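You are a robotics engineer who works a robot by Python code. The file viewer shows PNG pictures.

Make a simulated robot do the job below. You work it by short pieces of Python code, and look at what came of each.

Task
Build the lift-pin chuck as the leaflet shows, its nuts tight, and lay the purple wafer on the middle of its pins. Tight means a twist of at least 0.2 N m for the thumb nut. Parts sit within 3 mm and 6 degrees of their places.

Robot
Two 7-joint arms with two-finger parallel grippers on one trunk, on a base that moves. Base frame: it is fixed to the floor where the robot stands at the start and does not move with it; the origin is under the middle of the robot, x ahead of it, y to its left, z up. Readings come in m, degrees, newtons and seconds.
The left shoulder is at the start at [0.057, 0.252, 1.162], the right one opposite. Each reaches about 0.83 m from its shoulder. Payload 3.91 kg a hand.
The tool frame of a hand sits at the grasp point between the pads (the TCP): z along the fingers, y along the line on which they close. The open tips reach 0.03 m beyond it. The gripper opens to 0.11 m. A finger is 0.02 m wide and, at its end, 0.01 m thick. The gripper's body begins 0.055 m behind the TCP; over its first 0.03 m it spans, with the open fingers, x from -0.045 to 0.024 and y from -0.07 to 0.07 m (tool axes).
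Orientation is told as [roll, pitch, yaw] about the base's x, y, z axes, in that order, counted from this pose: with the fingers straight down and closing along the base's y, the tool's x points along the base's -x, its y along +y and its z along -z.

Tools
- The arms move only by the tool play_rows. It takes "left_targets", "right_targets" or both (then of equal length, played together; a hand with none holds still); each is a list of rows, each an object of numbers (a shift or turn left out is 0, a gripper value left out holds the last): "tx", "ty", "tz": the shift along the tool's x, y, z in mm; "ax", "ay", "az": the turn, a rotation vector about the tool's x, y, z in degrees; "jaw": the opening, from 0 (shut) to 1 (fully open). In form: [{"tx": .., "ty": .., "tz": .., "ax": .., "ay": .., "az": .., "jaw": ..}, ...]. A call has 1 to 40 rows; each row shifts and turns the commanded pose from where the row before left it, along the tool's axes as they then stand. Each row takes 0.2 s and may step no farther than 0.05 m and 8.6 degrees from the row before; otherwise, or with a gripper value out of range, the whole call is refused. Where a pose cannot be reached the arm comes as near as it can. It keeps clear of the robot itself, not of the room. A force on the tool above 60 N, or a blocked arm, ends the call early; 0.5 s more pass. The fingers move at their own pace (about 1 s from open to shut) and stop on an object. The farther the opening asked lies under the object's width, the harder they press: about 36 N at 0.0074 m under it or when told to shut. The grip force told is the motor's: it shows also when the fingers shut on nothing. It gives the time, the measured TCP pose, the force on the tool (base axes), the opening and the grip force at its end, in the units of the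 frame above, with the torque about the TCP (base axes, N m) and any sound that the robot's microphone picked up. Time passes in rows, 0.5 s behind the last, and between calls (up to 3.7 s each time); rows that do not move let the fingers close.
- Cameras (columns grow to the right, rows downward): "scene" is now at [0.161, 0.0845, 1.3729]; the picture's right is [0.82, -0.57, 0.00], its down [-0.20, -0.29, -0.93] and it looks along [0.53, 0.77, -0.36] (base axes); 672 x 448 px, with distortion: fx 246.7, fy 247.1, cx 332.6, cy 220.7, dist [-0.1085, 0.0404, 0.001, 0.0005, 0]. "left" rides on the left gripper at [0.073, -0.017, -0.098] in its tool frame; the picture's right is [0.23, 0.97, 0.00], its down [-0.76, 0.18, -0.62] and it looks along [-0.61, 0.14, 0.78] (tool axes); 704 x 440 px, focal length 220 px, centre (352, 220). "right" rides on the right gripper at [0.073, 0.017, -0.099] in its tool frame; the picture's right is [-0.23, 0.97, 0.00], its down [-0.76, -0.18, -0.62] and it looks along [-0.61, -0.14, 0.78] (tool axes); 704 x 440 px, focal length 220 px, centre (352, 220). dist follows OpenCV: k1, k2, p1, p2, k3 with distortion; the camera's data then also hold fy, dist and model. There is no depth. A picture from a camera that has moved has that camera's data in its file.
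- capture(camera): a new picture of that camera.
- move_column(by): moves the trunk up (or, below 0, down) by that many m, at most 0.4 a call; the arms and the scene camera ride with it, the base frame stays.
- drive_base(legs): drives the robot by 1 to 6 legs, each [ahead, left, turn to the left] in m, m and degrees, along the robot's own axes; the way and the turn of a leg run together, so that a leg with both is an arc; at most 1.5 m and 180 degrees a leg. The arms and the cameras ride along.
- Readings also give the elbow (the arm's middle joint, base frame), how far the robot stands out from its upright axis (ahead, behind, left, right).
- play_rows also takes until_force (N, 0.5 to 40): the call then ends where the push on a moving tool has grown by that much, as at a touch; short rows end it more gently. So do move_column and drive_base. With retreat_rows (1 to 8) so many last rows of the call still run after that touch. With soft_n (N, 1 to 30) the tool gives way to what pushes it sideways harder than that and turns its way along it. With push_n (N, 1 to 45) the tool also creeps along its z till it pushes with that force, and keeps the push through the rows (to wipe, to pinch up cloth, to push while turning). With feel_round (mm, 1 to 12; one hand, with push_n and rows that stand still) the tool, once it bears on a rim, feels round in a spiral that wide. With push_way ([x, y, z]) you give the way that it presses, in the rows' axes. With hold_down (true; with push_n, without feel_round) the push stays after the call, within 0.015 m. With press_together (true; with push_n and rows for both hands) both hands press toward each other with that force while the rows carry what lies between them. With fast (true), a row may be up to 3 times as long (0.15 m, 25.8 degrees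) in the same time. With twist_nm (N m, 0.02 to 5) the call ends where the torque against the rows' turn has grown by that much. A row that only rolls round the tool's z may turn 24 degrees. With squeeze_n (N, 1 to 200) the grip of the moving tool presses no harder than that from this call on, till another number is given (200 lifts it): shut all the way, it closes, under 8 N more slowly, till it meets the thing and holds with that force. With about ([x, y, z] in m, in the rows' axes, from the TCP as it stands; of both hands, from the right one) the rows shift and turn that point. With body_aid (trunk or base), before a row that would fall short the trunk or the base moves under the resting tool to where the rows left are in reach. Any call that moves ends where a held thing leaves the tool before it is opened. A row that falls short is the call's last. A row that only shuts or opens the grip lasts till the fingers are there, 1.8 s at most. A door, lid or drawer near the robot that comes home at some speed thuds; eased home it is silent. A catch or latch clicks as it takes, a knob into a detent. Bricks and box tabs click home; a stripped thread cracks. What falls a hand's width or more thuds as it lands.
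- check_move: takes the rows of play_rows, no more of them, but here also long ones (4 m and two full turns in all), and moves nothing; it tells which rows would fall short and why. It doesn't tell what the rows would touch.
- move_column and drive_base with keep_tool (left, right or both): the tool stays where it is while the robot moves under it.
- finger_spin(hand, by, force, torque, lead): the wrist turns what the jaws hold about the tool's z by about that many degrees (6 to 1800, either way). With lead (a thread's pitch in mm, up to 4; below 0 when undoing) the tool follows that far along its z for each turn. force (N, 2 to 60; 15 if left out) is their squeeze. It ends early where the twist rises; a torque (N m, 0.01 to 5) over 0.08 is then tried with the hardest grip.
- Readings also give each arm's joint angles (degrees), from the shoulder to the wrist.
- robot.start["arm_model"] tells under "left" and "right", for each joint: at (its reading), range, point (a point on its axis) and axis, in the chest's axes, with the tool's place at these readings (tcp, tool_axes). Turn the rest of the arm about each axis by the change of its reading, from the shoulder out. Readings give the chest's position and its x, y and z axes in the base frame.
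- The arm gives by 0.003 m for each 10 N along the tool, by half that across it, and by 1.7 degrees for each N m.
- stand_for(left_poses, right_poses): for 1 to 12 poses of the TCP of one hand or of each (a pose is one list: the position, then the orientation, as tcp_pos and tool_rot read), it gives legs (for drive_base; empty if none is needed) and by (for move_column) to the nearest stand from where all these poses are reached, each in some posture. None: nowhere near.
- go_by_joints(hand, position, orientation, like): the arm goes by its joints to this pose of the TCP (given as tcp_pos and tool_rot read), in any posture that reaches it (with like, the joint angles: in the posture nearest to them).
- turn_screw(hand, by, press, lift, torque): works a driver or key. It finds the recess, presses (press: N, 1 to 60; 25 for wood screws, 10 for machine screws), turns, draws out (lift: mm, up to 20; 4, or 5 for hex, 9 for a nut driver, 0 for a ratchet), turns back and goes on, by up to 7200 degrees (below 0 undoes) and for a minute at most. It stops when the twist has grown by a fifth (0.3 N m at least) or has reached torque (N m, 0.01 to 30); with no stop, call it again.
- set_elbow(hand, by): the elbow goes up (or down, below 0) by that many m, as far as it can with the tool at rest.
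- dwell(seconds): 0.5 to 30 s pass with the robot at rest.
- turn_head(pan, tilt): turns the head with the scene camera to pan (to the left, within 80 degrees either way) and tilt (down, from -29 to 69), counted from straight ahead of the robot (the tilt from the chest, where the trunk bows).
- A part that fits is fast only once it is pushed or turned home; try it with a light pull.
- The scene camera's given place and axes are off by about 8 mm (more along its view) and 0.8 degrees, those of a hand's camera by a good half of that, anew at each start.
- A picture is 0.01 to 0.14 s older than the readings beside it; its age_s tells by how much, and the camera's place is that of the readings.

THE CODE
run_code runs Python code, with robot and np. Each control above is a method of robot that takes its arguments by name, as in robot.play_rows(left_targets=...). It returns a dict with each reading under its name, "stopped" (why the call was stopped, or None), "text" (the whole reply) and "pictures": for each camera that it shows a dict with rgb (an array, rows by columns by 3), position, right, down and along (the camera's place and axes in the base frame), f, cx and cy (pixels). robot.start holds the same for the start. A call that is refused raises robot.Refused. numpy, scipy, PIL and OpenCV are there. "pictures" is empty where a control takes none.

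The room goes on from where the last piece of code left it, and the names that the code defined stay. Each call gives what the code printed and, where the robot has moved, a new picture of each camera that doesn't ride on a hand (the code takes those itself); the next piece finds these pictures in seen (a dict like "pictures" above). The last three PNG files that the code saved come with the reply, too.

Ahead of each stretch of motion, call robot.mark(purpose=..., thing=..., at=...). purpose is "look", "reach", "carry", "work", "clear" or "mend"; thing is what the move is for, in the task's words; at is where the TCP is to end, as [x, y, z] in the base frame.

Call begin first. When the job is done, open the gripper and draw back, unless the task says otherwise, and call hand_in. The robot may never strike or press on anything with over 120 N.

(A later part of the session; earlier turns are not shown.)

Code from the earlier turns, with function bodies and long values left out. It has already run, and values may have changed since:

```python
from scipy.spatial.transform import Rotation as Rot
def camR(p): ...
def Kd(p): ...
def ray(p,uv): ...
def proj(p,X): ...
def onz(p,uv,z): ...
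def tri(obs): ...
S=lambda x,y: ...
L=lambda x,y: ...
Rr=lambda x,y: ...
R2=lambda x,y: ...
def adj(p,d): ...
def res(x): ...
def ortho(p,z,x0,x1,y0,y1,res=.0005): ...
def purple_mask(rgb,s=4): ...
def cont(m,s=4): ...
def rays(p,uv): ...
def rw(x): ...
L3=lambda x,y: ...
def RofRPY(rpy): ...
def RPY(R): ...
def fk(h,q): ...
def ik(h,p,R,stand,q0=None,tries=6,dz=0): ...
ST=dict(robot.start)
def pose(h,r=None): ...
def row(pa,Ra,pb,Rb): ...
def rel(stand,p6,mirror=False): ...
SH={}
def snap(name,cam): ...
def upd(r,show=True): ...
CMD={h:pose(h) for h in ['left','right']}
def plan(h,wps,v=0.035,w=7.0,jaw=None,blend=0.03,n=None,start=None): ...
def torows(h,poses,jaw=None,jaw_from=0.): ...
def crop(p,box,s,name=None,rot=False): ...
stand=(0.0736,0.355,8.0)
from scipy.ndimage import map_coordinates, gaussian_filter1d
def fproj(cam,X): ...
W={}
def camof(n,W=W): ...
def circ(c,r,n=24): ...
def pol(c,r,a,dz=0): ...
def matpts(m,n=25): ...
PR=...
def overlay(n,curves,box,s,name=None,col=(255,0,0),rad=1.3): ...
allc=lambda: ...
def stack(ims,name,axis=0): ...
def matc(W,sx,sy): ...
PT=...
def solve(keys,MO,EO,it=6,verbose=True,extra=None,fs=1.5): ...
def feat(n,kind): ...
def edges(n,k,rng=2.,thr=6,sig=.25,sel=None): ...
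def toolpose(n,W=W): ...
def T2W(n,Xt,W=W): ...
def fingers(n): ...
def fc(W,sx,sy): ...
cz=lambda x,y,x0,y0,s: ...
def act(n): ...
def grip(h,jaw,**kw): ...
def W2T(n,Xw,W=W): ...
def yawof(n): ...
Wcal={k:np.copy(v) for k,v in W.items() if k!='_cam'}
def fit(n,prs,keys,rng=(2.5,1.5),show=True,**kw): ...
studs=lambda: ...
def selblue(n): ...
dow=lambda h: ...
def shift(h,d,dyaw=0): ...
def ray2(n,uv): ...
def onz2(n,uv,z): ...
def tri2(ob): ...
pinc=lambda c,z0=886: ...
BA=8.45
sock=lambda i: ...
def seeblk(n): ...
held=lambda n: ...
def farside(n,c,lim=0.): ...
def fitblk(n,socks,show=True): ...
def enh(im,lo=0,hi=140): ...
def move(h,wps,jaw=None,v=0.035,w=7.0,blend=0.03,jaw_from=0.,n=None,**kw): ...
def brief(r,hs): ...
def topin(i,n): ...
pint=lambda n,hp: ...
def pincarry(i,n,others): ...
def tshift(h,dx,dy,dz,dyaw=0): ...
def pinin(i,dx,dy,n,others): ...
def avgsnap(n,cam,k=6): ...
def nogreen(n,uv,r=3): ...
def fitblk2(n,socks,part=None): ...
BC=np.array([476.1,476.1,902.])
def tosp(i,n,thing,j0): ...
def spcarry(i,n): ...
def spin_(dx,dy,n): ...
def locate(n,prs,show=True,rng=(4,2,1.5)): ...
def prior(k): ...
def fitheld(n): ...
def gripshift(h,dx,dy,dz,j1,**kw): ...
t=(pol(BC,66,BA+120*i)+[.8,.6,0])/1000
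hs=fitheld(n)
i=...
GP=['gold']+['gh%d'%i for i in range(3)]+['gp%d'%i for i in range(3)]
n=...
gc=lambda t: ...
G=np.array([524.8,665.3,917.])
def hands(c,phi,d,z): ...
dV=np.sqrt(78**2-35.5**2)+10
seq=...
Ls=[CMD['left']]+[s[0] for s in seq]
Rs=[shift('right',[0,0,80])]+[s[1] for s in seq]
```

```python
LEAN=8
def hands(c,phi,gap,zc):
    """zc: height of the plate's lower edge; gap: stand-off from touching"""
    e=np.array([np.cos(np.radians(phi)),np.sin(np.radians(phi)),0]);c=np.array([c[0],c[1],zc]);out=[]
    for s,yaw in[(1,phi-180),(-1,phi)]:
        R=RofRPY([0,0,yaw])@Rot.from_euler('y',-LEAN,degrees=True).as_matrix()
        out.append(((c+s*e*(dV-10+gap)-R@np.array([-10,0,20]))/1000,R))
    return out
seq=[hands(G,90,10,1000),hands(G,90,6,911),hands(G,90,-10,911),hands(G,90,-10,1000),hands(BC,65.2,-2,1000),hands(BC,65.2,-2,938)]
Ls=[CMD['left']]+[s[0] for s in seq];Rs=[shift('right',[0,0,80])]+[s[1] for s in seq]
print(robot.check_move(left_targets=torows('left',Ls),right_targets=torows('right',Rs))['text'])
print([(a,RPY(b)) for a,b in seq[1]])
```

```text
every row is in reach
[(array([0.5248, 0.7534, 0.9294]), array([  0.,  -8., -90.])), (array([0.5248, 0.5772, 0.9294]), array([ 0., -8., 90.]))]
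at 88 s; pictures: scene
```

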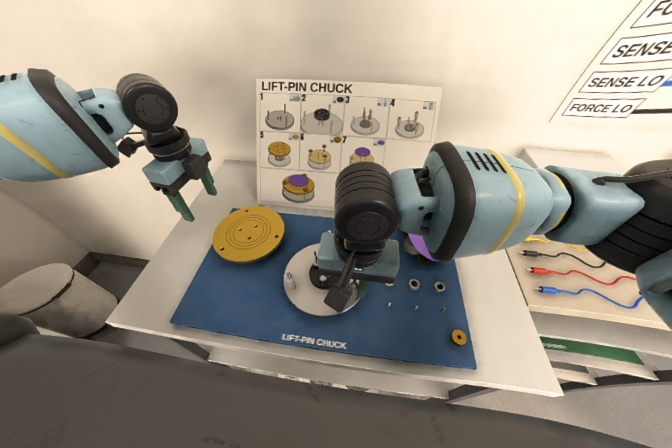

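```python
def both(Lp_,Rp_,lj=None,rj=None,jf=0.,**kw):
    r=robot.play_rows(left_targets=torows('left',Lp_,lj,jf),right_targets=torows('right',Rp_,rj,jf),**kw);upd(r,False)
    if not r['stopped']: CMD['left'],CMD['right']=Lp_[-1],Rp_[-1]
    else:
        for h in CMD: CMD[h]=pose(h)
    brief(r,['left','right']);return r
robot.mark(purpose='clear',thing='white spacer',at=[.452,.416,1.02])
grip('right',.24)
Lg,Rg=hands(G,90,6,911);Rg=(Rg[0]+[.001,.001,0],Rg[1])
robot.mark(purpose='reach',thing='gold chuck plate',at=list(Rg[0]))
p=CMD['right'][0]
Rs=plan('right',[([p[0],p[1],1.035],None),([Rg[0][0],Rg[0][1]-.002,1.02],Rg[1]),Rg],v=.03,w=7.5,blend=.025)
Ls=plan('left',[(Lg[0]+[0,.003,.035],Lg[1]),Lg],n=len(Rs))
both(Ls,Rs,.64,.64,.22)
def fitgold(n,c0=None,show=True):
    if c0 is not None: W['gold'][:3]=c0[:3];W['golda'][0]=c0[3]
    for g in(4,2,1.5):
        E=sum([edges(n,k,g,sel=(lambda X,uv:nogreen(n,uv,2) and W2T(n,X)[0]>70-.0-(W2T(n,X)[2]+97)*1.08)) for k in GP],[])
        solve(['gold','golda'],[],E,it=4,verbose=show and g<2,extra=lambda W:np.array([(W['gold'][3]-78.1)/.15,(W['golda'][1]-66.05)/.03,(W['golda'][2]-20)/.02]))
    return E
for n,h in[('l9','left'),('r24','right')]:
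    snap(n,h);act(n);E=fitgold(n,[*G,-86.8]);print([(e[1],len(e[2])) for e in E],'plate-tcp',W['gold'][:3]-toolpose(n)[0])
    globals()['im'+h]=overlay(n,[PR[k][0](W) for k in GP],(130,0,574,290),2)
stack([imleft,imright],'a.png',1)
```

```text
right t 88.2 pos [0.4521, 0.4147, 0.9466] [0.1, -0.4, 7.9] cmd [0.4523 0.4163 0.9466] [0. 0. 8.] F [-0.4, 0.7, 0.6] M [0.01, -0.01, 0.02] w 0.0264 g 0.1 q [112, 14, -93, 111, 87, -88, 97]
left t 92.1 pos [0.5241, 0.752, 0.9305] [0.3, -7.9, -90.0] cmd [0.5248 0.7534 0.9294] [  0.  -8. -90.] F [0.9, 0.1, 0.2] M [-0.02, -0.04, -0.03] w 0.0701 g 0.1 q [108, 60, -90, 99, 93, -82, -59]
right t 92.1 pos [0.5252, 0.5757, 0.9301] [-0.3, -8.1, 90.2] cmd [0.5258 0.5782 0.9294] [ 0. -8. 90.] F [0.1, 0.2, 0.7] M [0.01, 0.02, 0.03] w 0.0708 g 0.0 q [108, -10, -90, 68, 84, -80, -4]
l9 tool by camera [522.43 750.47 929.68] [  0.34  -7.91 -90.04] minus cmd [-2.37 -2.96  0.26] [ 0.34  0.09 -0.04]
med|r| {}
gold [524.8 665.3 917.   78.1] +- [10.   10.   10.    0.15]
golda [-86.8   66.05  20.     3.22   2.98] +- [10.    0.03  0.02 10.   10.  ]
[] plate-tcp [  2.3736 -85.1744 -12.6779]
r24 tool by camera [525.1  576.97 928.83] [-0.37 -8.13 90.22] minus cmd [-0.7  -1.19 -0.58] [-0.37 -0.13  0.22]
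med|r| {'r24': (0.47, 16)}
gold [524.28 669.27 914.21  78.12] +- [0.39 1.43 1.41 0.14]
golda [-86.63  66.05  20.     3.16   2.98] +- [ 0.25  0.03  0.02  0.16 10.  ]
[('gold', 8), ('gh0', 8)] plate-tcp [ -0.8209  92.3042 -14.618 ]
at 92 s; pictures: scene, a.png
```

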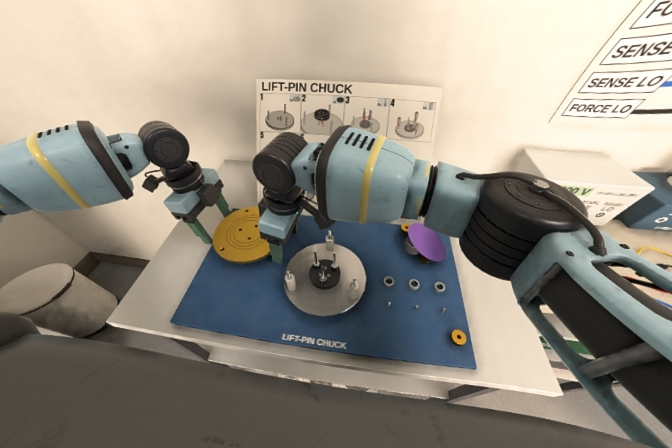

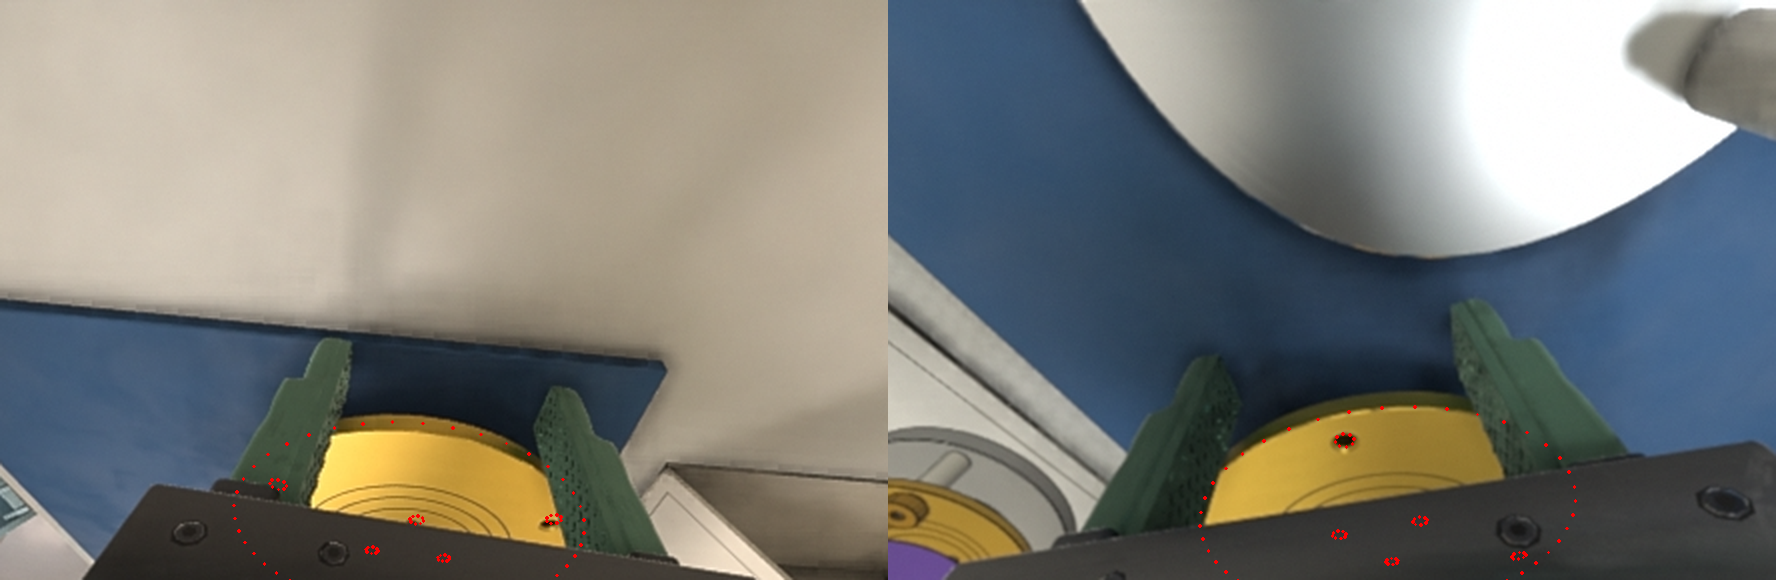

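```python
from scipy.ndimage import spline_filter
W['ring']=np.array([32.,39,46]);W['gth']=np.array([6.])
for i in range(3): PR['ring%d'%i]=(lambda W,i=i:circ(W['gold'],W['ring'][i],90),'ridge')
PR['goldt']=(lambda W:circ(W['gold'],W['gold'][3],150),'bright')
PR['goldb']=(lambda W:circ(W['gold'][:3]-[0,0,W['gth'][0]],78,150),'notblue')
def ridges(n,k,rng,sel=None,sig=.2):
    Xs=PR[k][0](W);cam=camof(n);uv=fproj(cam,Xs);F=spline_filter(feat(n,'dark'));rgb=SH[n]['rgb'].astype(int)
    t=fproj(cam,Xs+(np.roll(Xs,-1,0)-np.roll(Xs,1,0))*1e-3)-uv;nn=np.c_[t[:,1],-t[:,0]];nn/=np.linalg.norm(nn,axis=1)[:,None]
    ss=np.arange(-rng-2,rng+2.01,.1);I=[];U=[];N=[]
    for i in range(len(uv)):
        if not(5<uv[i,0]<F.shape[1]-6 and 5<uv[i,1]<F.shape[0]-6) or (sel and not sel(Xs[i],uv[i])): continue
        q=uv[i]+ss[:,None]*nn[i];c=rgb[np.clip(q[::5,1].round().astype(int),0,F.shape[0]-1),np.clip(q[::5,0].round().astype(int),0,F.shape[1]-1)]
        if np.any(c[:,0]<c[:,2]+35): continue
        g=-gaussian_filter1d(map_coordinates(F,[q[:,1],q[:,0]],order=3,prefilter=False,mode='mirror')+150,6,order=2,mode='nearest')*100;j=20+np.argmax(g[20:-20])
        if g[j]<3 or j in(20,len(g)-21): continue
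        d=(g[j-1]-g[j+1])/(2*(g[j-1]-2*g[j]+g[j+1]));I.append(i);U.append(uv[i]+(ss[j]+.1*d)*nn[i]);N.append(nn[i])
    return [(n,k,np.array(I),np.array(U),np.array(N),sig)] if len(I)>3 else []
def visible(n,X,m=1.5):
    """is X clear of this hand's own fingers and body?"""
    o=W2T(n,camof(n)[0]);x=W2T(n,X);w=SH[n]['st'][SH[n]['cam']+'_gripper_width']*500
    q=o+np.linspace(0,1,150)[:,None]*(x-o);ay=np.abs(q[:,1])
    body=(q[:,0]<24+m*.3)&(q[:,0]>-45)&(ay<62)&(q[:,2]<-54+m*.3)
    fin=(np.abs(q[:,0])<10+m)&(q[:,2]<30+m)&(ay>w+.5-m)&(ay<w+m+np.where(q[:,2]>7,11,19))
    return not np.any(body|fin)
for x,y in[(310,262),(320,298),(322,332)]: print(np.linalg.norm(onz2('l8',cz(x,y,280,165,6),916.56)[:2]-[525.01,665.2]))
W['gold']=np.array([525.01,665.2,916.56,78.29]);W['golda'][0]=-86.77
W['ring']=np.array([np.linalg.norm(onz2('l8',cz(x,y,280,165,6),916.56)[:2]-[525.01,665.2]) for x,y in[(322,332),(320,298),(310,262)]])
def goldedges(n,g):
    sel=lambda X,uv:visible(n,X)
    return sum([edges(n,k,g,sel=sel) for k in GP[1:]+['goldt']],[])+sum([ridges(n,'ring%d'%i,min(g,1.5),sel) for i in range(3)],[])+edges(n,'goldb',g,sel=lambda X,uv:visible(n,X) and not farside(n,W['gold'],1500)(X,uv))
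gpri=lambda W:np.array([(W['gold'][3]-78.1)/.2,(W['golda'][1]-66.0)/.02,(W['golda'][2]-20)/.02])
for n in ['l8','r19','l3']:
    for g in(2,1.5):
        E=goldedges(n,g);solve(['gold','golda','ring','gth'],[],E,it=4,verbose=g<2,extra=gpri)
```

```text
48.26926042547134
40.38623258783403
32.63071640561051
med|r| {'l8': (0.38, 269)}
gold [524.99 665.85 917.71  78.17] +- [0.05 0.35 0.36 0.16]
golda [-86.66  66.    20.     4.21   3.73] +- [0.17 0.02 0.02 0.26 0.15]
ring [32.85 40.5  48.12] +- [0.19 0.2  0.21]
gth [8.39] +- [0.47]
med|r| {'r19': (0.25, 284)}
gold [524.45 663.94 919.12  77.92] +- [0.28 0.24 0.37 0.15]
golda [-86.91  66.    20.     4.21   3.34] +- [ 0.53  0.02  0.02 10.    0.25]
ring [32.82 40.43 47.92] +- [0.14 0.15 0.15]
gth [0.44] +- [0.28]
med|r| {'l3': (0.43, 321)}
gold [523.69 665.19 919.1   78.08] +- [0.32 0.11 0.34 0.15]
golda [-86.69  66.    20.     4.19   3.79] +- [0.14 0.02 0.02 0.22 0.23]
ring [32.87 40.5  47.85] +- [0.21 0.22 0.23]
gth [0.36] +- [0.27]
at 92 s; pictures: none, as the robot has not moved
```

```python
W['ring']=np.array([32.85,40.47,48.0]);W['gth']=np.array([7.5]);W['gold'][3]=78.05
def fitgold(n,c0,zs=1.,gs=(4,1.5,1.2),show=True):
    W['gold'][:3]=c0[:3];W['golda'][0]=c0[3];W['golda'][3]=3.7
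    for i,g in enumerate(gs):
        E=goldedges(n,g)
        if g>3: E=[e for e in E if e[1]=='goldt']
        solve(['gold','golda']+(['gth'] if g<3 else []),[],E,it=4,verbose=show and i==len(gs)-1,extra=lambda W:np.r_[gpri(W),(W['gold'][3]-78.05)/.1,(W['gold'][2]-c0[2])/(zs if g<3 else .1),(W['golda'][0]-c0[3])/1.,(W['gth']-7.5)/.7])
    return E
ims=[]
for n,c0 in[('l9',[523,662.5,918.5,-86.8]),('r24',[524.5,665,918,-86.8])]:
    E=fitgold(n,c0);print([(e[1],len(e[2])) for e in E],'plate-tcp',W['gold'][:3]-toolpose(n)[0],'in tool',W2T(n,W['gold'][:3]))
    ims.append(overlay(n,[PR[e[1]][0](W)[e[2]] for e in E],(235,160,480,280),5))
stack(ims,'a.png')
```

```text
med|r| {'l9': (0.47, 98)}
gold [523.37 662.51 918.73  78.06] +- [0.13 0.53 0.43 0.09]
golda [-86.8   66.    20.     3.7    3.79] +- [ 1.    0.02  0.02 10.   10.  ]
gth [8.18] +- [0.24]
[('goldt', 23), ('ring0', 9), ('ring1', 20), ('ring2', 24), ('goldb', 22)] plate-tcp [  0.9426 -87.9642 -10.9493] in tool [-85.6214   0.8692  22.9499]
med|r| {'r24': (0.71, 62)}
gold [523.28 665.07 919.19  78.11] +- [0.14 0.55 0.51 0.09]
golda [-86.8   66.    20.     3.58   3.79] +- [ 1.    0.02  0.02 10.   10.  ]
gth [7.46] +- [0.24]
[('goldt', 25), ('ring2', 13), ('goldb', 24)] plate-tcp [-1.8199 88.1063 -9.6411] in tool [-85.8622   1.6196  22.0009]
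at 92 s; pictures: a.png
```

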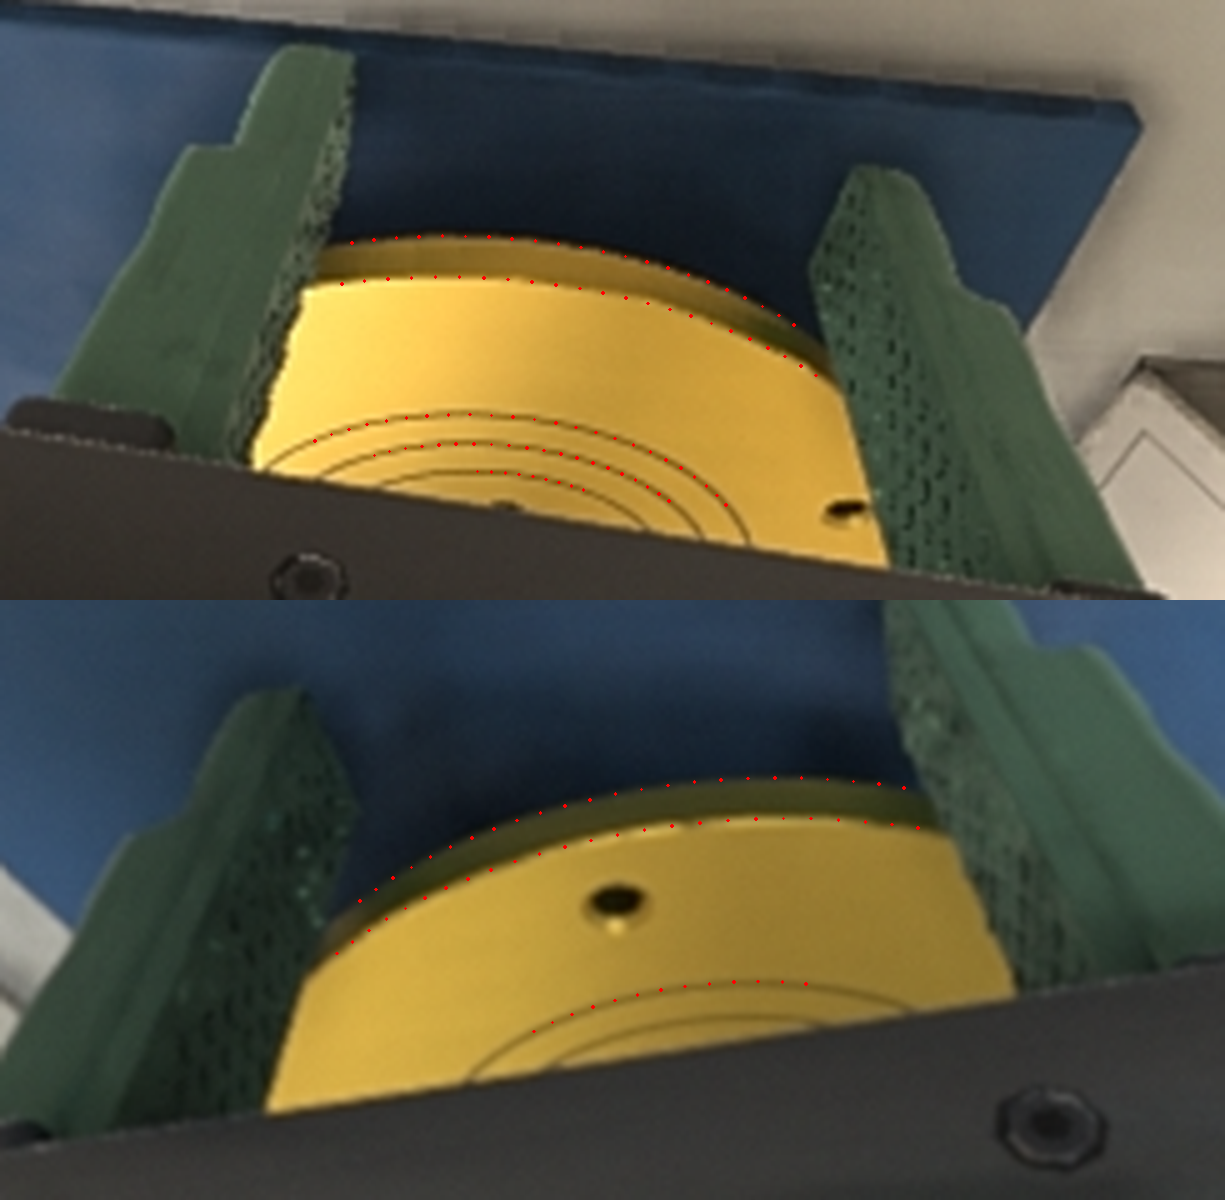

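```python
robot.mark(purpose='reach',thing='gold chuck plate',at=list(shift('right',[-1.7,9,0])[0]))
fr=[(.5,2.5),(1,5),(1,6.7),(1,8),(1,9),(1,9),(1,9)]
r=both([shift('left',[.9*a,-b,0]) for a,b in fr],[shift('right',[-1.7*a,b,.8*a]) for a,b in fr])
ims=[]
for n,h,s in[('l10','left',-1),('r25','right',1)]:
    snap(n,h);act(n);E=fitgold(n,[*(toolpose(n)[0]+[0,s*82,-10.5]),-86.8]);print([(e[1],len(e[2])) for e in E],'plate-tcp',W['gold'][:3]-toolpose(n)[0],'in tool',W2T(n,W['gold'][:3]))
    ims.append(overlay(n,[PR[e[1]][0](W)[e[2]] for e in E]+[PR['gh%d'%i][0](W) for i in range(3)],(235,160,480,280),4))
stack(ims,'a.png')
```

```text
left t 93.9 pos [0.5232, 0.747, 0.9306] [0.3, -7.5, -90.0] cmd [0.5257 0.7444 0.9294] [  0.  -8. -90.] F [0.0, 6.5, 0.8] M [0.15, -0.01, -0.05] w 0.0704 g 0.7 q [108, 60, -90, 100, 92, -82, -58]
right t 93.9 pos [0.5238, 0.5832, 0.9305] [-0.1, -7.7, 90.1] cmd [0.5241 0.5872 0.9302] [ 0. -8. 90.] F [-0.3, -5.0, -0.8] M [-0.13, 0.0, 0.19] w 0.0708 g 0.6 q [108, -12, -90, 65, 85, -81, -5]
l10 tool by camera [524.58 746.29 930.77] [  0.36  -7.56 -90.09] minus cmd [-1.12  1.85  1.35] [ 0.36  0.44 -0.09]
med|r| {'l10': (0.4, 115)}
gold [524.49 664.3  919.92  78.04] +- [0.09 0.41 0.34 0.08]
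golda [-86.8   66.    20.     3.7    3.79] +- [ 1.    0.02  0.02 10.   10.  ]
gth [8.25] +- [0.23]
[('goldt', 22), ('ring0', 18), ('ring1', 25), ('ring2', 28), ('goldb', 22)] plate-tcp [ -0.0896 -81.9906 -10.8474] in tool [-79.8509  -0.0948  21.5398]
r25 tool by camera [523.04 583.8  928.23] [-0.19 -7.7  90.19] minus cmd [-1.06 -3.36 -1.99] [-0.19  0.3   0.19]
med|r| {'r25': (0.44, 78)}
gold [522.64 664.94 918.22  78.09] +- [0.1  0.46 0.43 0.08]
golda [-86.8   66.    20.     3.7    3.79] +- [ 1.    0.02  0.02 10.   10.  ]
gth [7.69] +- [0.26]
[('goldt', 22), ('ring1', 14), ('ring2', 20), ('goldb', 22)] plate-tcp [ -0.403   81.1405 -10.0092] in tool [-79.0682   0.2063  20.7919]
at 94 s; pictures: scene, a.png
```

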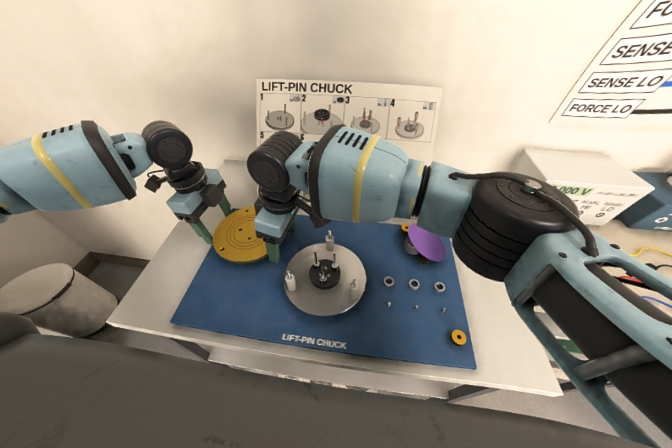

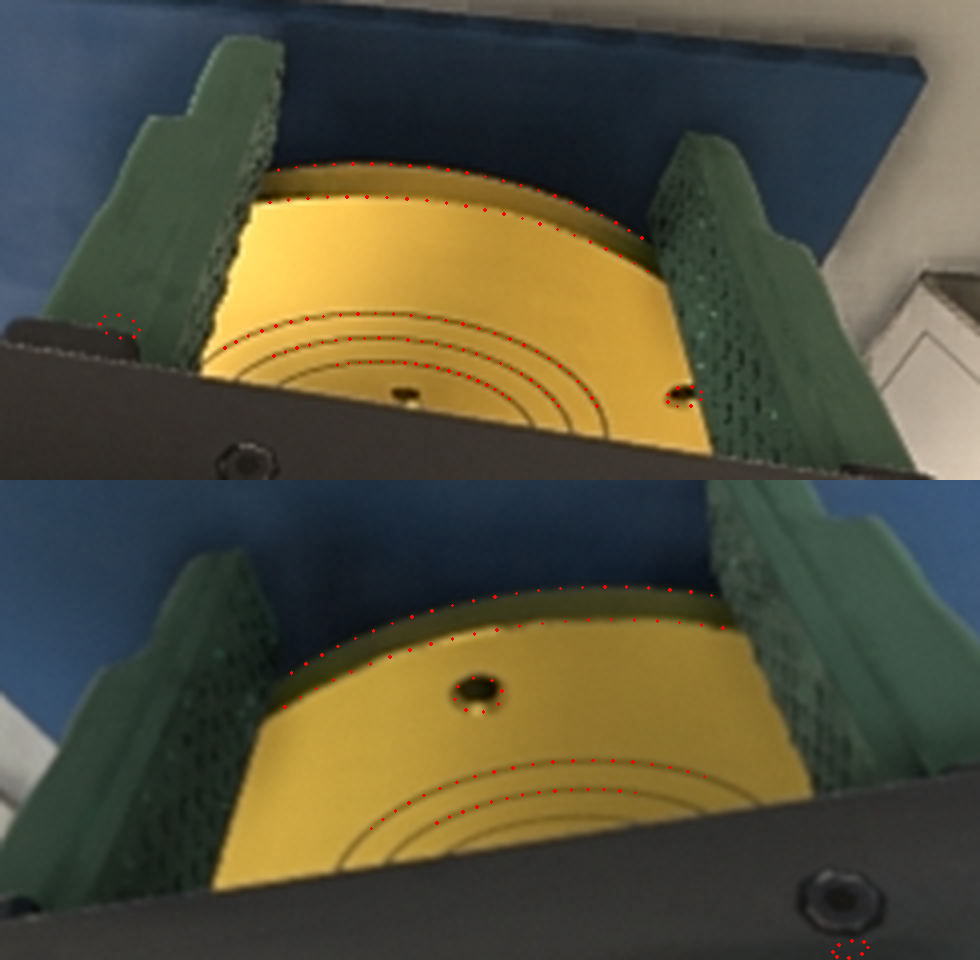

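```python
robot.mark(purpose='work',thing='gold chuck plate',at=list(shift('right',[-.4,4.5,0])[0]))
fr=[.4,.75,1,1,1]
r=both([shift('left',[0,-4.5*a,0]) for a in fr],[shift('right',[-.4*a,4.5*a,0]) for a in fr])
HG={}
for n,h,s in[('l11','left',-1),('r26','right',1)]:
    snap(n,h);act(n);E=fitgold(n,[*(toolpose(n)[0]+[0,s*81.5,-10.5]),-86.8],show=False);HG[h]=W2T(n,W['gold'][:3]);print('plate-tcp',W['gold'][:3]-toolpose(n)[0],'in tool',HG[h])
```

```text
left t 94.9 pos [0.5232, 0.7466, 0.9308] [0.4, -6.8, -89.9] cmd [0.5257 0.7399 0.9294] [  0.  -8. -90.] F [-0.1, 18.0, 0.1] M [0.39, -0.02, -0.16] w 0.0705 g 1.4 q [108, 59, -90, 100, 92, -82, -58]
right t 94.9 pos [0.524, 0.5836, 0.9304] [0.0, -7.0, 90.1] cmd [0.5237 0.5917 0.9302] [ 0. -8. 90.] F [-1.5, -17.5, 0.9] M [-0.32, 0.05, 0.31] w 0.0709 g 2.0 q [108, -12, -90, 64, 85, -82, -6]
l11 tool by camera [524.01 745.85 930.38] [  0.29  -6.77 -89.92] minus cmd [-1.69  5.91  0.97] [0.29 1.23 0.08]
plate-tcp [  0.0913 -81.5896 -11.0937] in tool [-79.7123  -0.1202  20.6367]
r26 tool by camera [522.5  583.75 927.94] [-0.08 -7.06 90.3 ] minus cmd [-1.2  -7.91 -2.27] [-0.08  0.94  0.3 ]
plate-tcp [-0.6831 80.4273 -9.8369] in tool [-78.611    0.2945  19.6472]
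at 95 s; pictures: scene
```

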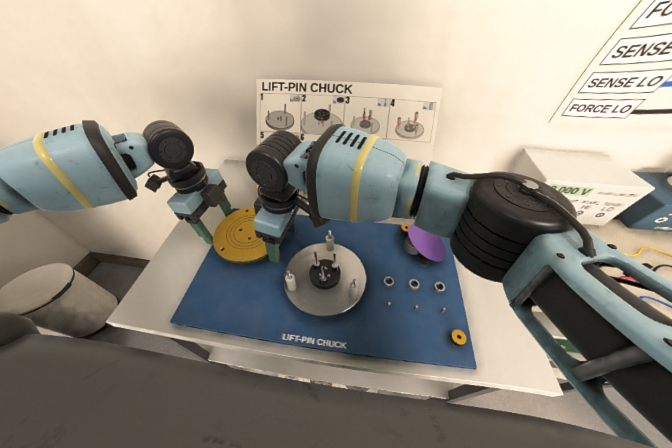

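```python
def rigid(c,wps,v=.02,w=3,blend=.02,hold=0,**kw):
    """move both hands as one body; c: its middle (mm); wps: (shift mm, dyaw)"""
    c=np.array(c)/1000
    ps=plan('left',[(c+np.array(d)/1000,Rot.from_rotvec(np.array([0,0,a]) if np.ndim(a)==0 else a,degrees=True).as_matrix()) for d,a in wps],v,w,blend=blend,start=(c,np.eye(3)))
    ps+=ps[-1:]*hold
    tr=lambda h:[(p+R@(CMD[h][0]-c),R@CMD[h][1]) for p,R in ps]
    Lp_,Rp_=tr('left'),tr('right');old=dict(CMD);m0=(pose('left')[0]+pose('right')[0])/2
    r=robot.play_rows(left_targets=torows('left',Lp_),right_targets=torows('right',Rp_),**kw);upd(r,False)
    CMD['left'],CMD['right']=Lp_[-1],Rp_[-1]
    if r['stopped']:
        dz=(pose('left')[0]+pose('right')[0])[2]/2-m0[2]
        for h in CMD: CMD[h][0][2]=old[h][0][2]+dz
    brief(r,['left','right']);return r
mid=lambda:(CMD['left'][0]+CMD['right'][0])*500
robot.mark(purpose='carry',thing='gold chuck plate',at=[.442,.402,.957])
rigid(mid(),[([0,0,22],0)],v=.007)
for n,h,s in[('l12','left',-1),('r27','right',1)]:
    snap(n,h);E=fitgold(n,[*T2W(n,HG[h]),-86.8],show=False);print('in tool',W2T(n,W['gold'][:3]),HG[h])
```

```text
left t 96.4 pos [0.5244, 0.7471, 0.951] [0.2, -6.7, -89.9] cmd [0.5257 0.7399 0.9514] [  0.  -8. -90.] F [0.8, 17.9, -2.2] M [0.37, 0.0, -0.15] w 0.0706 g 2.6 q [110, 60, -88, 100, 93, -85, -57]
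right t 96.4 pos [0.5248, 0.584, 0.9509] [0.0, -6.9, 90.1] cmd [0.5237 0.5917 0.9522] [ 0. -8. 90.] F [-1.3, -18.0, -2.0] M [-0.36, 0.01, 0.29] w 0.071 g 1.7 q [110, -12, -88, 65, 86, -84, -5]
in tool [-79.9044  -0.0773  20.738 ] [-79.7123  -0.1202  20.6367]
in tool [-78.6756   0.2408  19.5958] [-78.611    0.2945  19.6472]
at 96 s; pictures: scene
```

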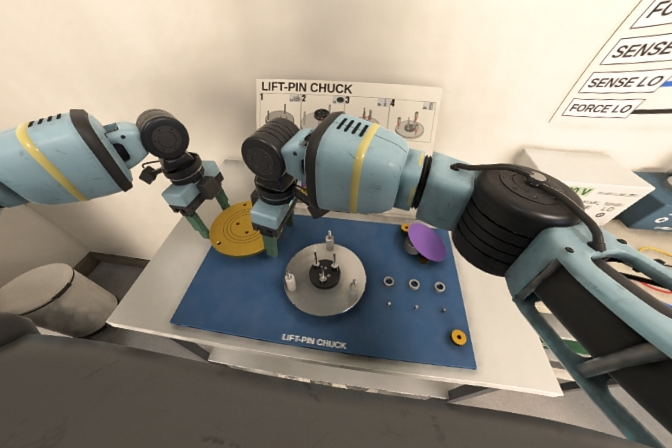

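```python
rigid(mid(),[([0,0,64],0),([-48.5,-189,64],-24.75),([-48.5,-189,45],-24.75)],v=.016,w=2.5,blend=.03,hold=1)
if not ST['stopped']:
    ims=[]
    for n,h in[('l13','left'),('r28','right')]:
        snap(n,h);act(n);E=fitgold(n,[*T2W(n,HG[h]),-111.55],show=False);print('in tool',W2T(n,W['gold'][:3]),'gold',W['gold'])
        W['base'][:3]=BC
        ims.append(overlay(n,[PR[e[1]][0](W)[e[2]] for e in E]+[PR['gh%d'%i][0](W) for i in range(3)]+[PR['base'][0](W)],(200,100,520,280),4))
    stack(ims,'a.png')
```

```text
left t 100.5 pos [0.5088, 0.5501, 0.9961] [-0.3, -6.7, -114.6] cmd [0.5081 0.5437 0.9964] [   0.    -8.  -114.7] F [6.9, 21.6, -2.1] M [0.43, -0.1, -0.35] w 0.0711 g 3.9 q [115, 37, -87, 108, 97, -89, -52]
right t 100.5 pos [0.441, 0.4026, 0.9949] [-0.1, -6.6, 65.2] cmd [0.4443 0.4099 0.9972] [ 0.  -8.  65.2] F [-6.6, -20.2, -1.9] M [-0.41, 0.1, -0.1] w 0.0715 g 4.2 q [114, 19, -86, 119, 88, -89, 43]
l13 tool by camera [509.41 548.83 996.18] [  -0.1    -6.65 -114.64] minus cmd [ 1.27  5.12 -0.23] [-0.1   1.35  0.11]
in tool [-79.1207  -0.2042  20.2591] gold [475.4507 475.3699 985.2176  78.1067]
r28 tool by camera [440.89 402.02 993.65] [-0.14 -6.44 65.39] minus cmd [-3.36 -7.87 -3.56] [-0.14  1.56  0.14]
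in tool [-78.9428  -0.3023  19.5296] gold [474.7844 475.1855 983.1006  78.1108]
at 100 s; pictures: scene, a.png
```

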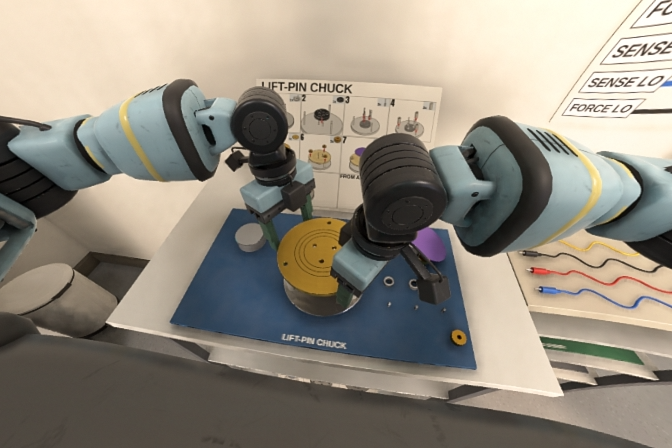

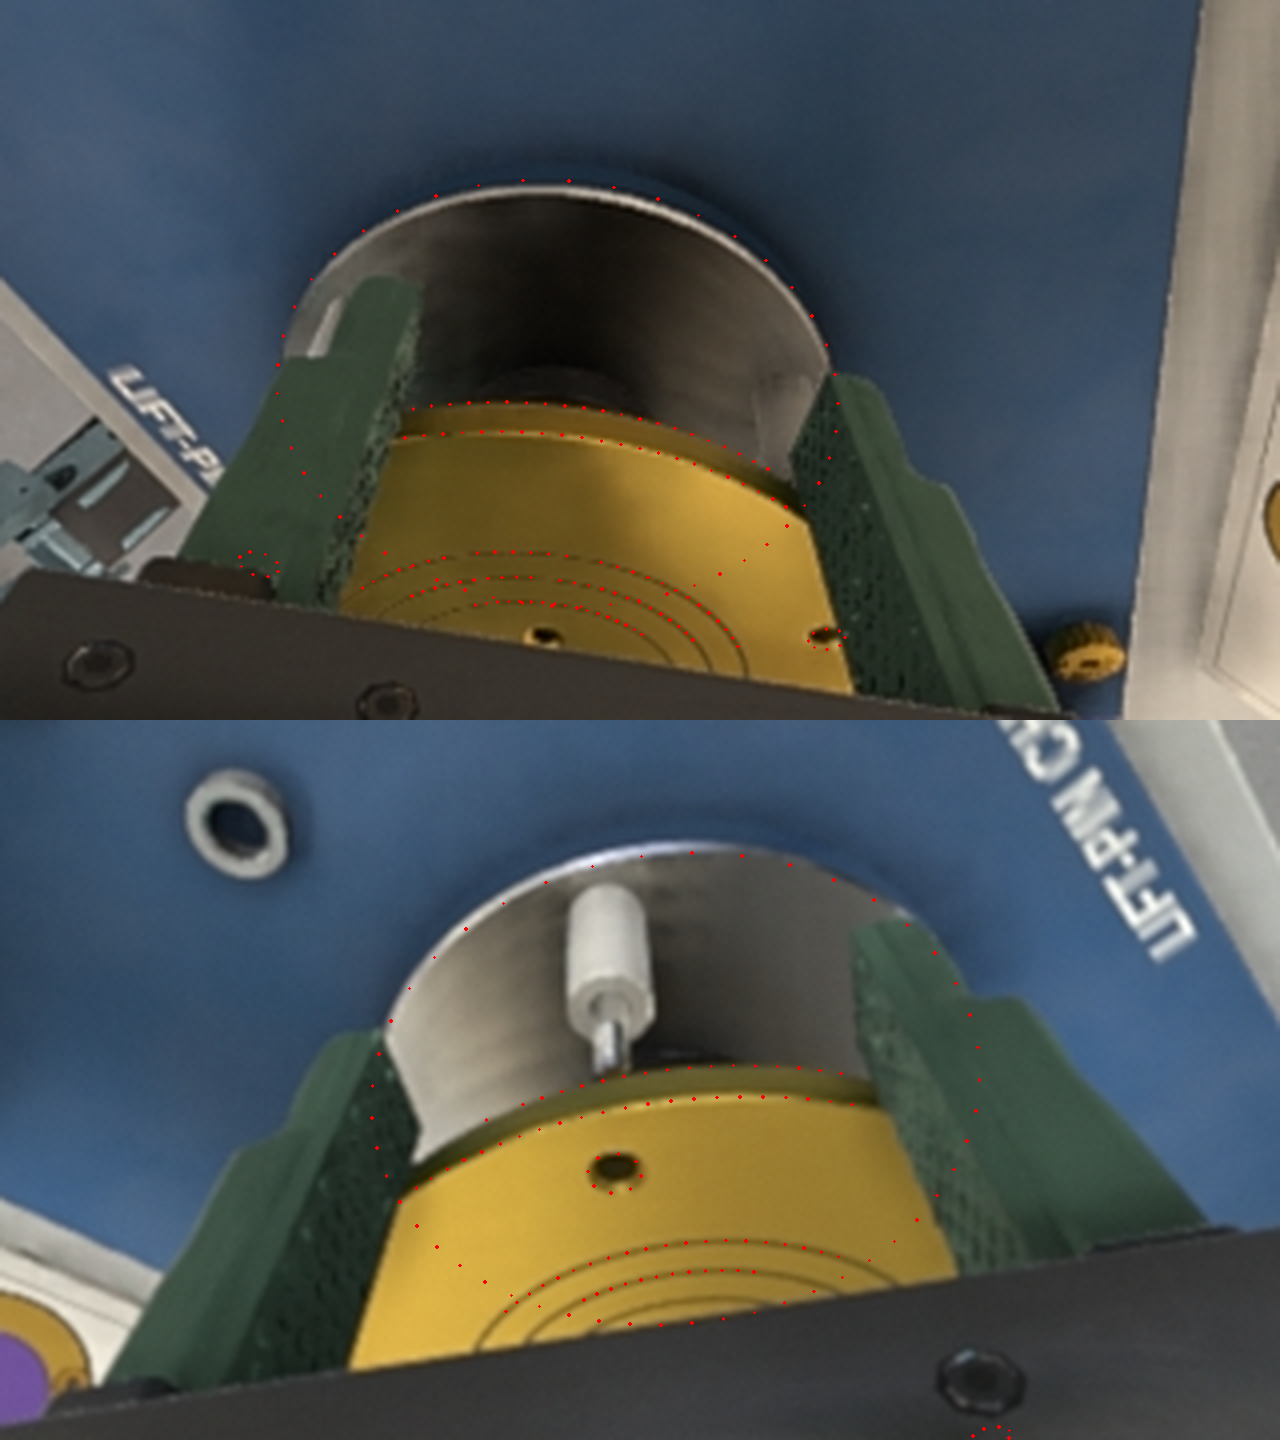

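```python
def underplate(n,X,m=2):
    o=camof(n)[0];g=W['gold']
    return any(np.linalg.norm((o+(X-o)*(z-o[2])/(X[2]-o[2]))[:2]-g[:2])<78+m for z in(g[2],g[2]-8))
def platefit(nl,nr,ns,c0):
    W['mat']=Wcal['mat'].copy();W['base']=np.array([476.3,475.9,901.8,80.]);W['gold'][:3]=c0[:3];W['golda'][0]=c0[3];W['gth']=np.array([7.9])
    for n in(nl,nr):
        W['v_'+n]=np.zeros(6);W['v_'+n][:3]=W['gold'][:3]-T2W(n,HG[SH[n]['cam']])
    for g in(3,1.5,1.2):
        E=[]
        for n in(nl,nr):
            E+=[e for e in goldedges(n,min(g,1.5)) if not e[1].startswith(('gh','gp'))]+edges(n,'baseo',g,sel=lambda X,uv:visible(n,X,2.5) and not underplate(n,X))
        solve(['v_'+nl,'v_'+nr,'gold','gth','base'],[],E,it=4,verbose=g<1.5,extra=lambda W:np.r_[(W['gold'][3]-78.05)/.1,(W['gth']-7.9)/.3,(W['base']-[476.3,475.9,901.8,80.])/[.001,.001,.001,.3]])
    print('plate-base',W['gold'][:3]-W['base'][:3]);return E
HG={'left':np.array([-79.1,-.2,20.26]),'right':np.array([-78.9,-.3,19.5])}
E=platefit('l13','r28',None,[475.3,475.3,984,-111.55])
def studline(i): return [circ(pol(W['base'],66,BA+120*i,dz),r,12) for dz,r in[(0.5,8),(36.5,8),(46,3),(54,3)]]
stack([overlay('r28',studline(2)+[PR['gh0'][0](W),PR['baseo'][0](W)],(325,125,385,225),9),overlay('l13',studline(0)+[PR['gh1'][0](W),PR['gp1'][0](W),PR['baseo'][0](W)],(320,170,420,270),9)],'a.png',1)
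for n in['l13','r28']:
    Wk=dict(W);Es=[e for e in E if e[0]==n]
    solve(['gold','base'],[],Es,verbose=False,extra=lambda W:np.r_[(W['gold'][3]-78.05)/.1]);print(n,'alone',W['gold'][:3]-W['base'][:3]);W.update(Wk)
```

```text
med|r| {'l13': (0.46, 142), 'r28': (0.79, 92)}
v_l13 [ 0.28  0.59 -0.31  0.01 -0.04  0.  ] +- [0.25 0.32 0.44 0.06 0.05 0.06]
v_r28 [ 0.85  0.8   2.2   0.01  0.05 -0.  ] +- [0.25 0.29 0.56 0.06 0.05 0.06]
gold [475.79 476.16 985.06  78.14] +- [0.12 0.2  0.31 0.08]
gth [7.77] +- [0.16]
base [476.3 475.9 901.8  80. ] +- [0.   0.   0.   0.09]
plate-base [-0.5071  0.2596 83.2581]
l13 alone [-0.5101 -0.1308 82.9296]
r28 alone [-1.7249 -0.8554 88.2059]
at 100 s; pictures: a.png
```

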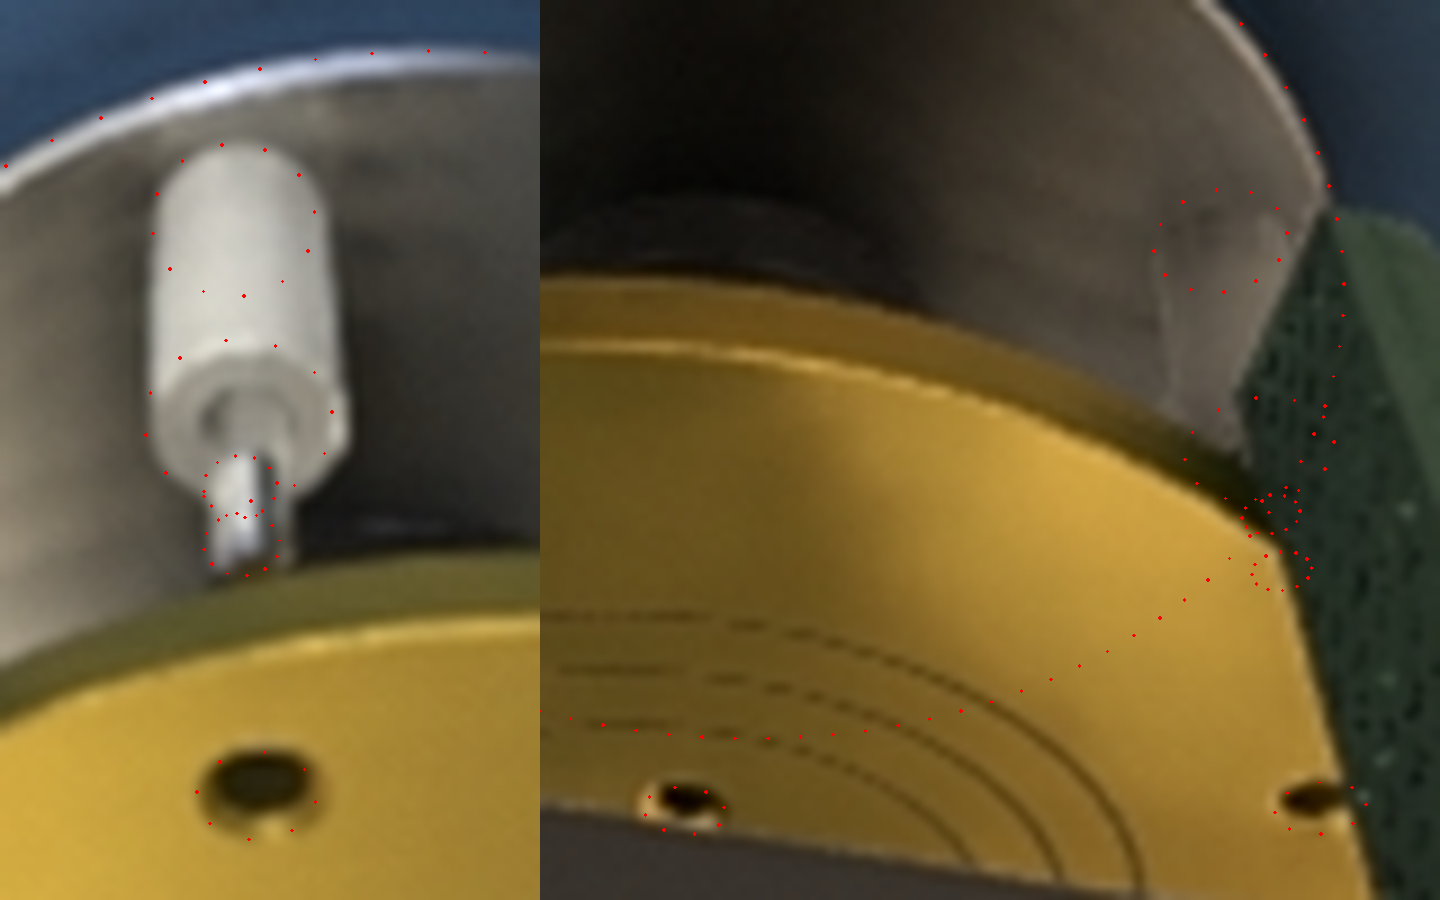

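```python
fz=lambda:ST['left_wrist_force'][2]+ST['right_wrist_force'][2]
robot.mark(purpose='carry',thing='gold chuck plate',at=[.441,.403,.955])
rigid(mid(),[([.3,-.05,-5],0),([.3,-.05,-13],0)],v=.004,blend=.002,hold=2);print(fz())
if fz()<-1.5:
    rigid(mid(),[([0,0,-9],0)],v=.004,hold=2);print(fz())
ims=[]
for n,h in[('l14','left'),('r29','right')]:
    snap(n,h);ims.append(crop(SH[n],(250,120,470,280),3))
snap('s3','scene');ims.append(crop(SH['s3'],(270,215,366,311),5))
stack(ims,'a.png',1)
```

```text
left t 101.9 pos [0.5086, 0.5504, 0.9837] [-0.1, -6.5, -114.7] cmd [0.5084 0.5437 0.9834] [   0.    -8.  -114.7] F [6.4, 20.9, -0.7] M [0.44, -0.15, -0.3] w 0.0711 g 3.7 q [114, 37, -88, 108, 96, -88, -52]
right t 101.9 pos [0.441, 0.4012, 0.981] [-0.1, -6.6, 65.2] cmd [0.4446 0.4098 0.9842] [ 0.  -8.  65.2] F [-6.2, -20.8, -1.8] M [-0.38, 0.11, -0.1] w 0.0719 g 3.8 q [113, 19, -87, 119, 86, -88, 43]
-2.5
left t 103.2 pos [0.5097, 0.5498, 0.9757] [-0.1, -6.5, -114.7] cmd [0.5084 0.5437 0.9744] [   0.    -8.  -114.7] F [6.5, 20.0, -1.4] M [0.46, -0.11, -0.29] w 0.0711 g 3.3 q [114, 37, -89, 108, 95, -87, -52]
right t 103.2 pos [0.4416, 0.4034, 0.9723] [-0.1, -6.5, 65.1] cmd [0.4446 0.4098 0.9752] [ 0.  -8.  65.2] F [-7.5, -20.8, -2.5] M [-0.4, 0.15, -0.13] w 0.0719 g 4.6 q [112, 19, -88, 119, 84, -87, 43]
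-3.9
at 103 s; pictures: scene, a.png
```

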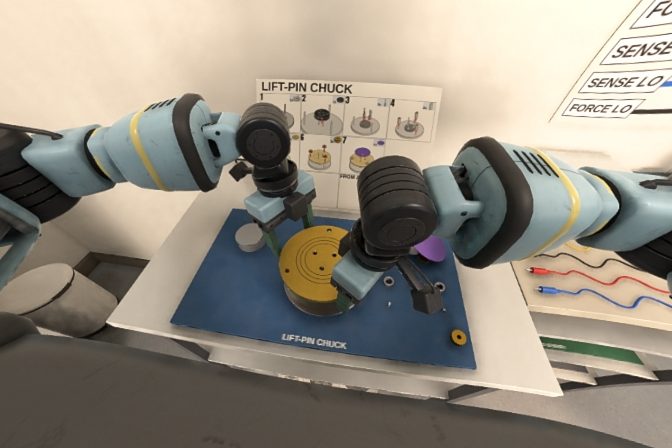

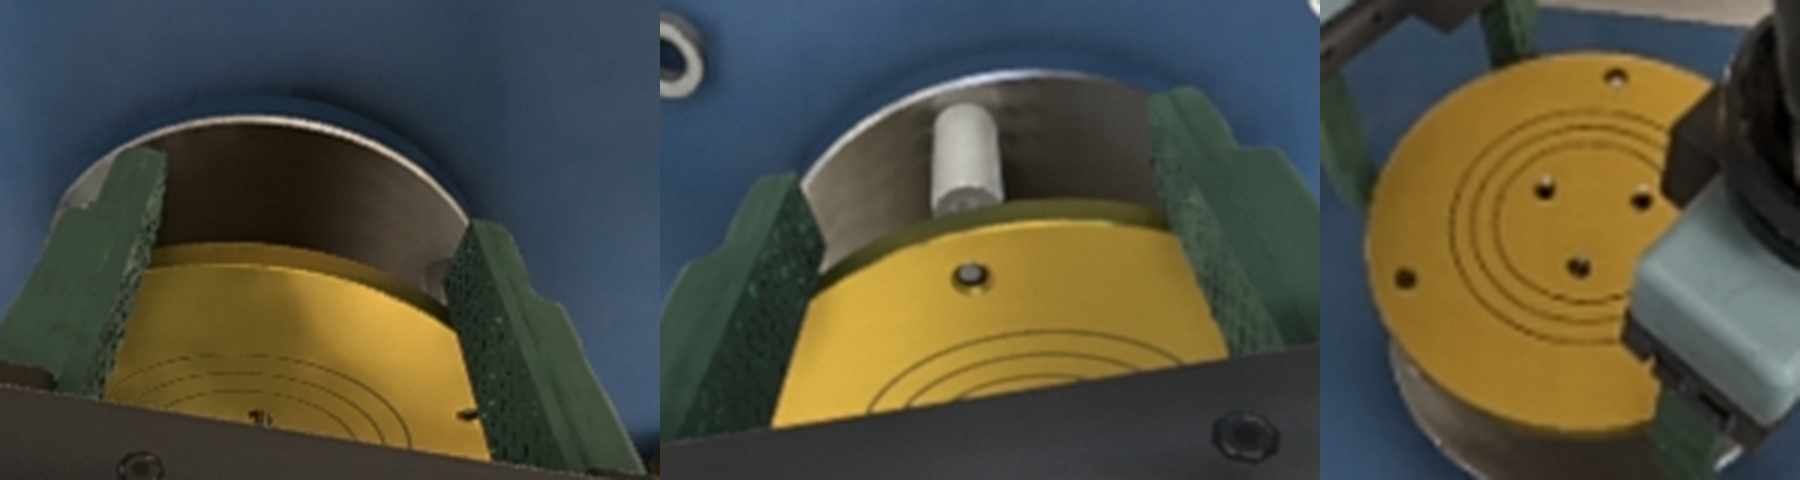

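```python
rigid(mid(),[([0,0,-19],0)],v=.005,hold=2);print(fz())
ims=[]
for n,h in[('l15','left'),('r30','right')]:
    snap(n,h);ims.append(crop(SH[n],(250,120,470,280),3))
snap('s4','scene');ims.append(crop(SH['s4'],(270,215,366,311),5))
stack(ims,'a.png',1)
E=platefit('l15','r30',None,[476.3,475.9,946,-111.55])
```

```text
left t 104.7 pos [0.51, 0.5505, 0.9582] [0.1, -6.6, -114.6] cmd [0.5084 0.5437 0.9554] [   0.    -8.  -114.7] F [7.1, 19.2, 6.6] M [0.29, -0.08, -0.25] w 0.0711 g 3.7 q [112, 37, -90, 108, 93, -85, -52]
right t 104.7 pos [0.4408, 0.4027, 0.9573] [-0.2, -6.9, 65.1] cmd [0.4446 0.4098 0.9562] [ 0.  -8.  65.2] F [-6.6, -20.8, 6.3] M [-0.29, 0.03, -0.19] w 0.0724 g 5.4 q [110, 19, -89, 119, 82, -86, 43]
12.899999999999999
med|r| {'l15': (0.55, 122), 'r30': (0.52, 80)}
v_l15 [ 1.02  0.89 -0.39  0.04 -0.01  0.01] +- [0.25 0.35 0.54 0.06 0.06 0.06]
v_r30 [-0.5   1.9   0.77  0.    0.03  0.01] +- [0.28 0.29 0.58 0.06 0.06 0.06]
gold [475.02 476.19 947.49  78.17] +- [0.16 0.16 0.31 0.08]
gth [7.71] +- [0.16]
base [476.3  475.9  901.8   79.98] +- [0.   0.   0.   0.09]
plate-base [-1.2832  0.2926 45.6862]
at 105 s; pictures: scene, a.png
```

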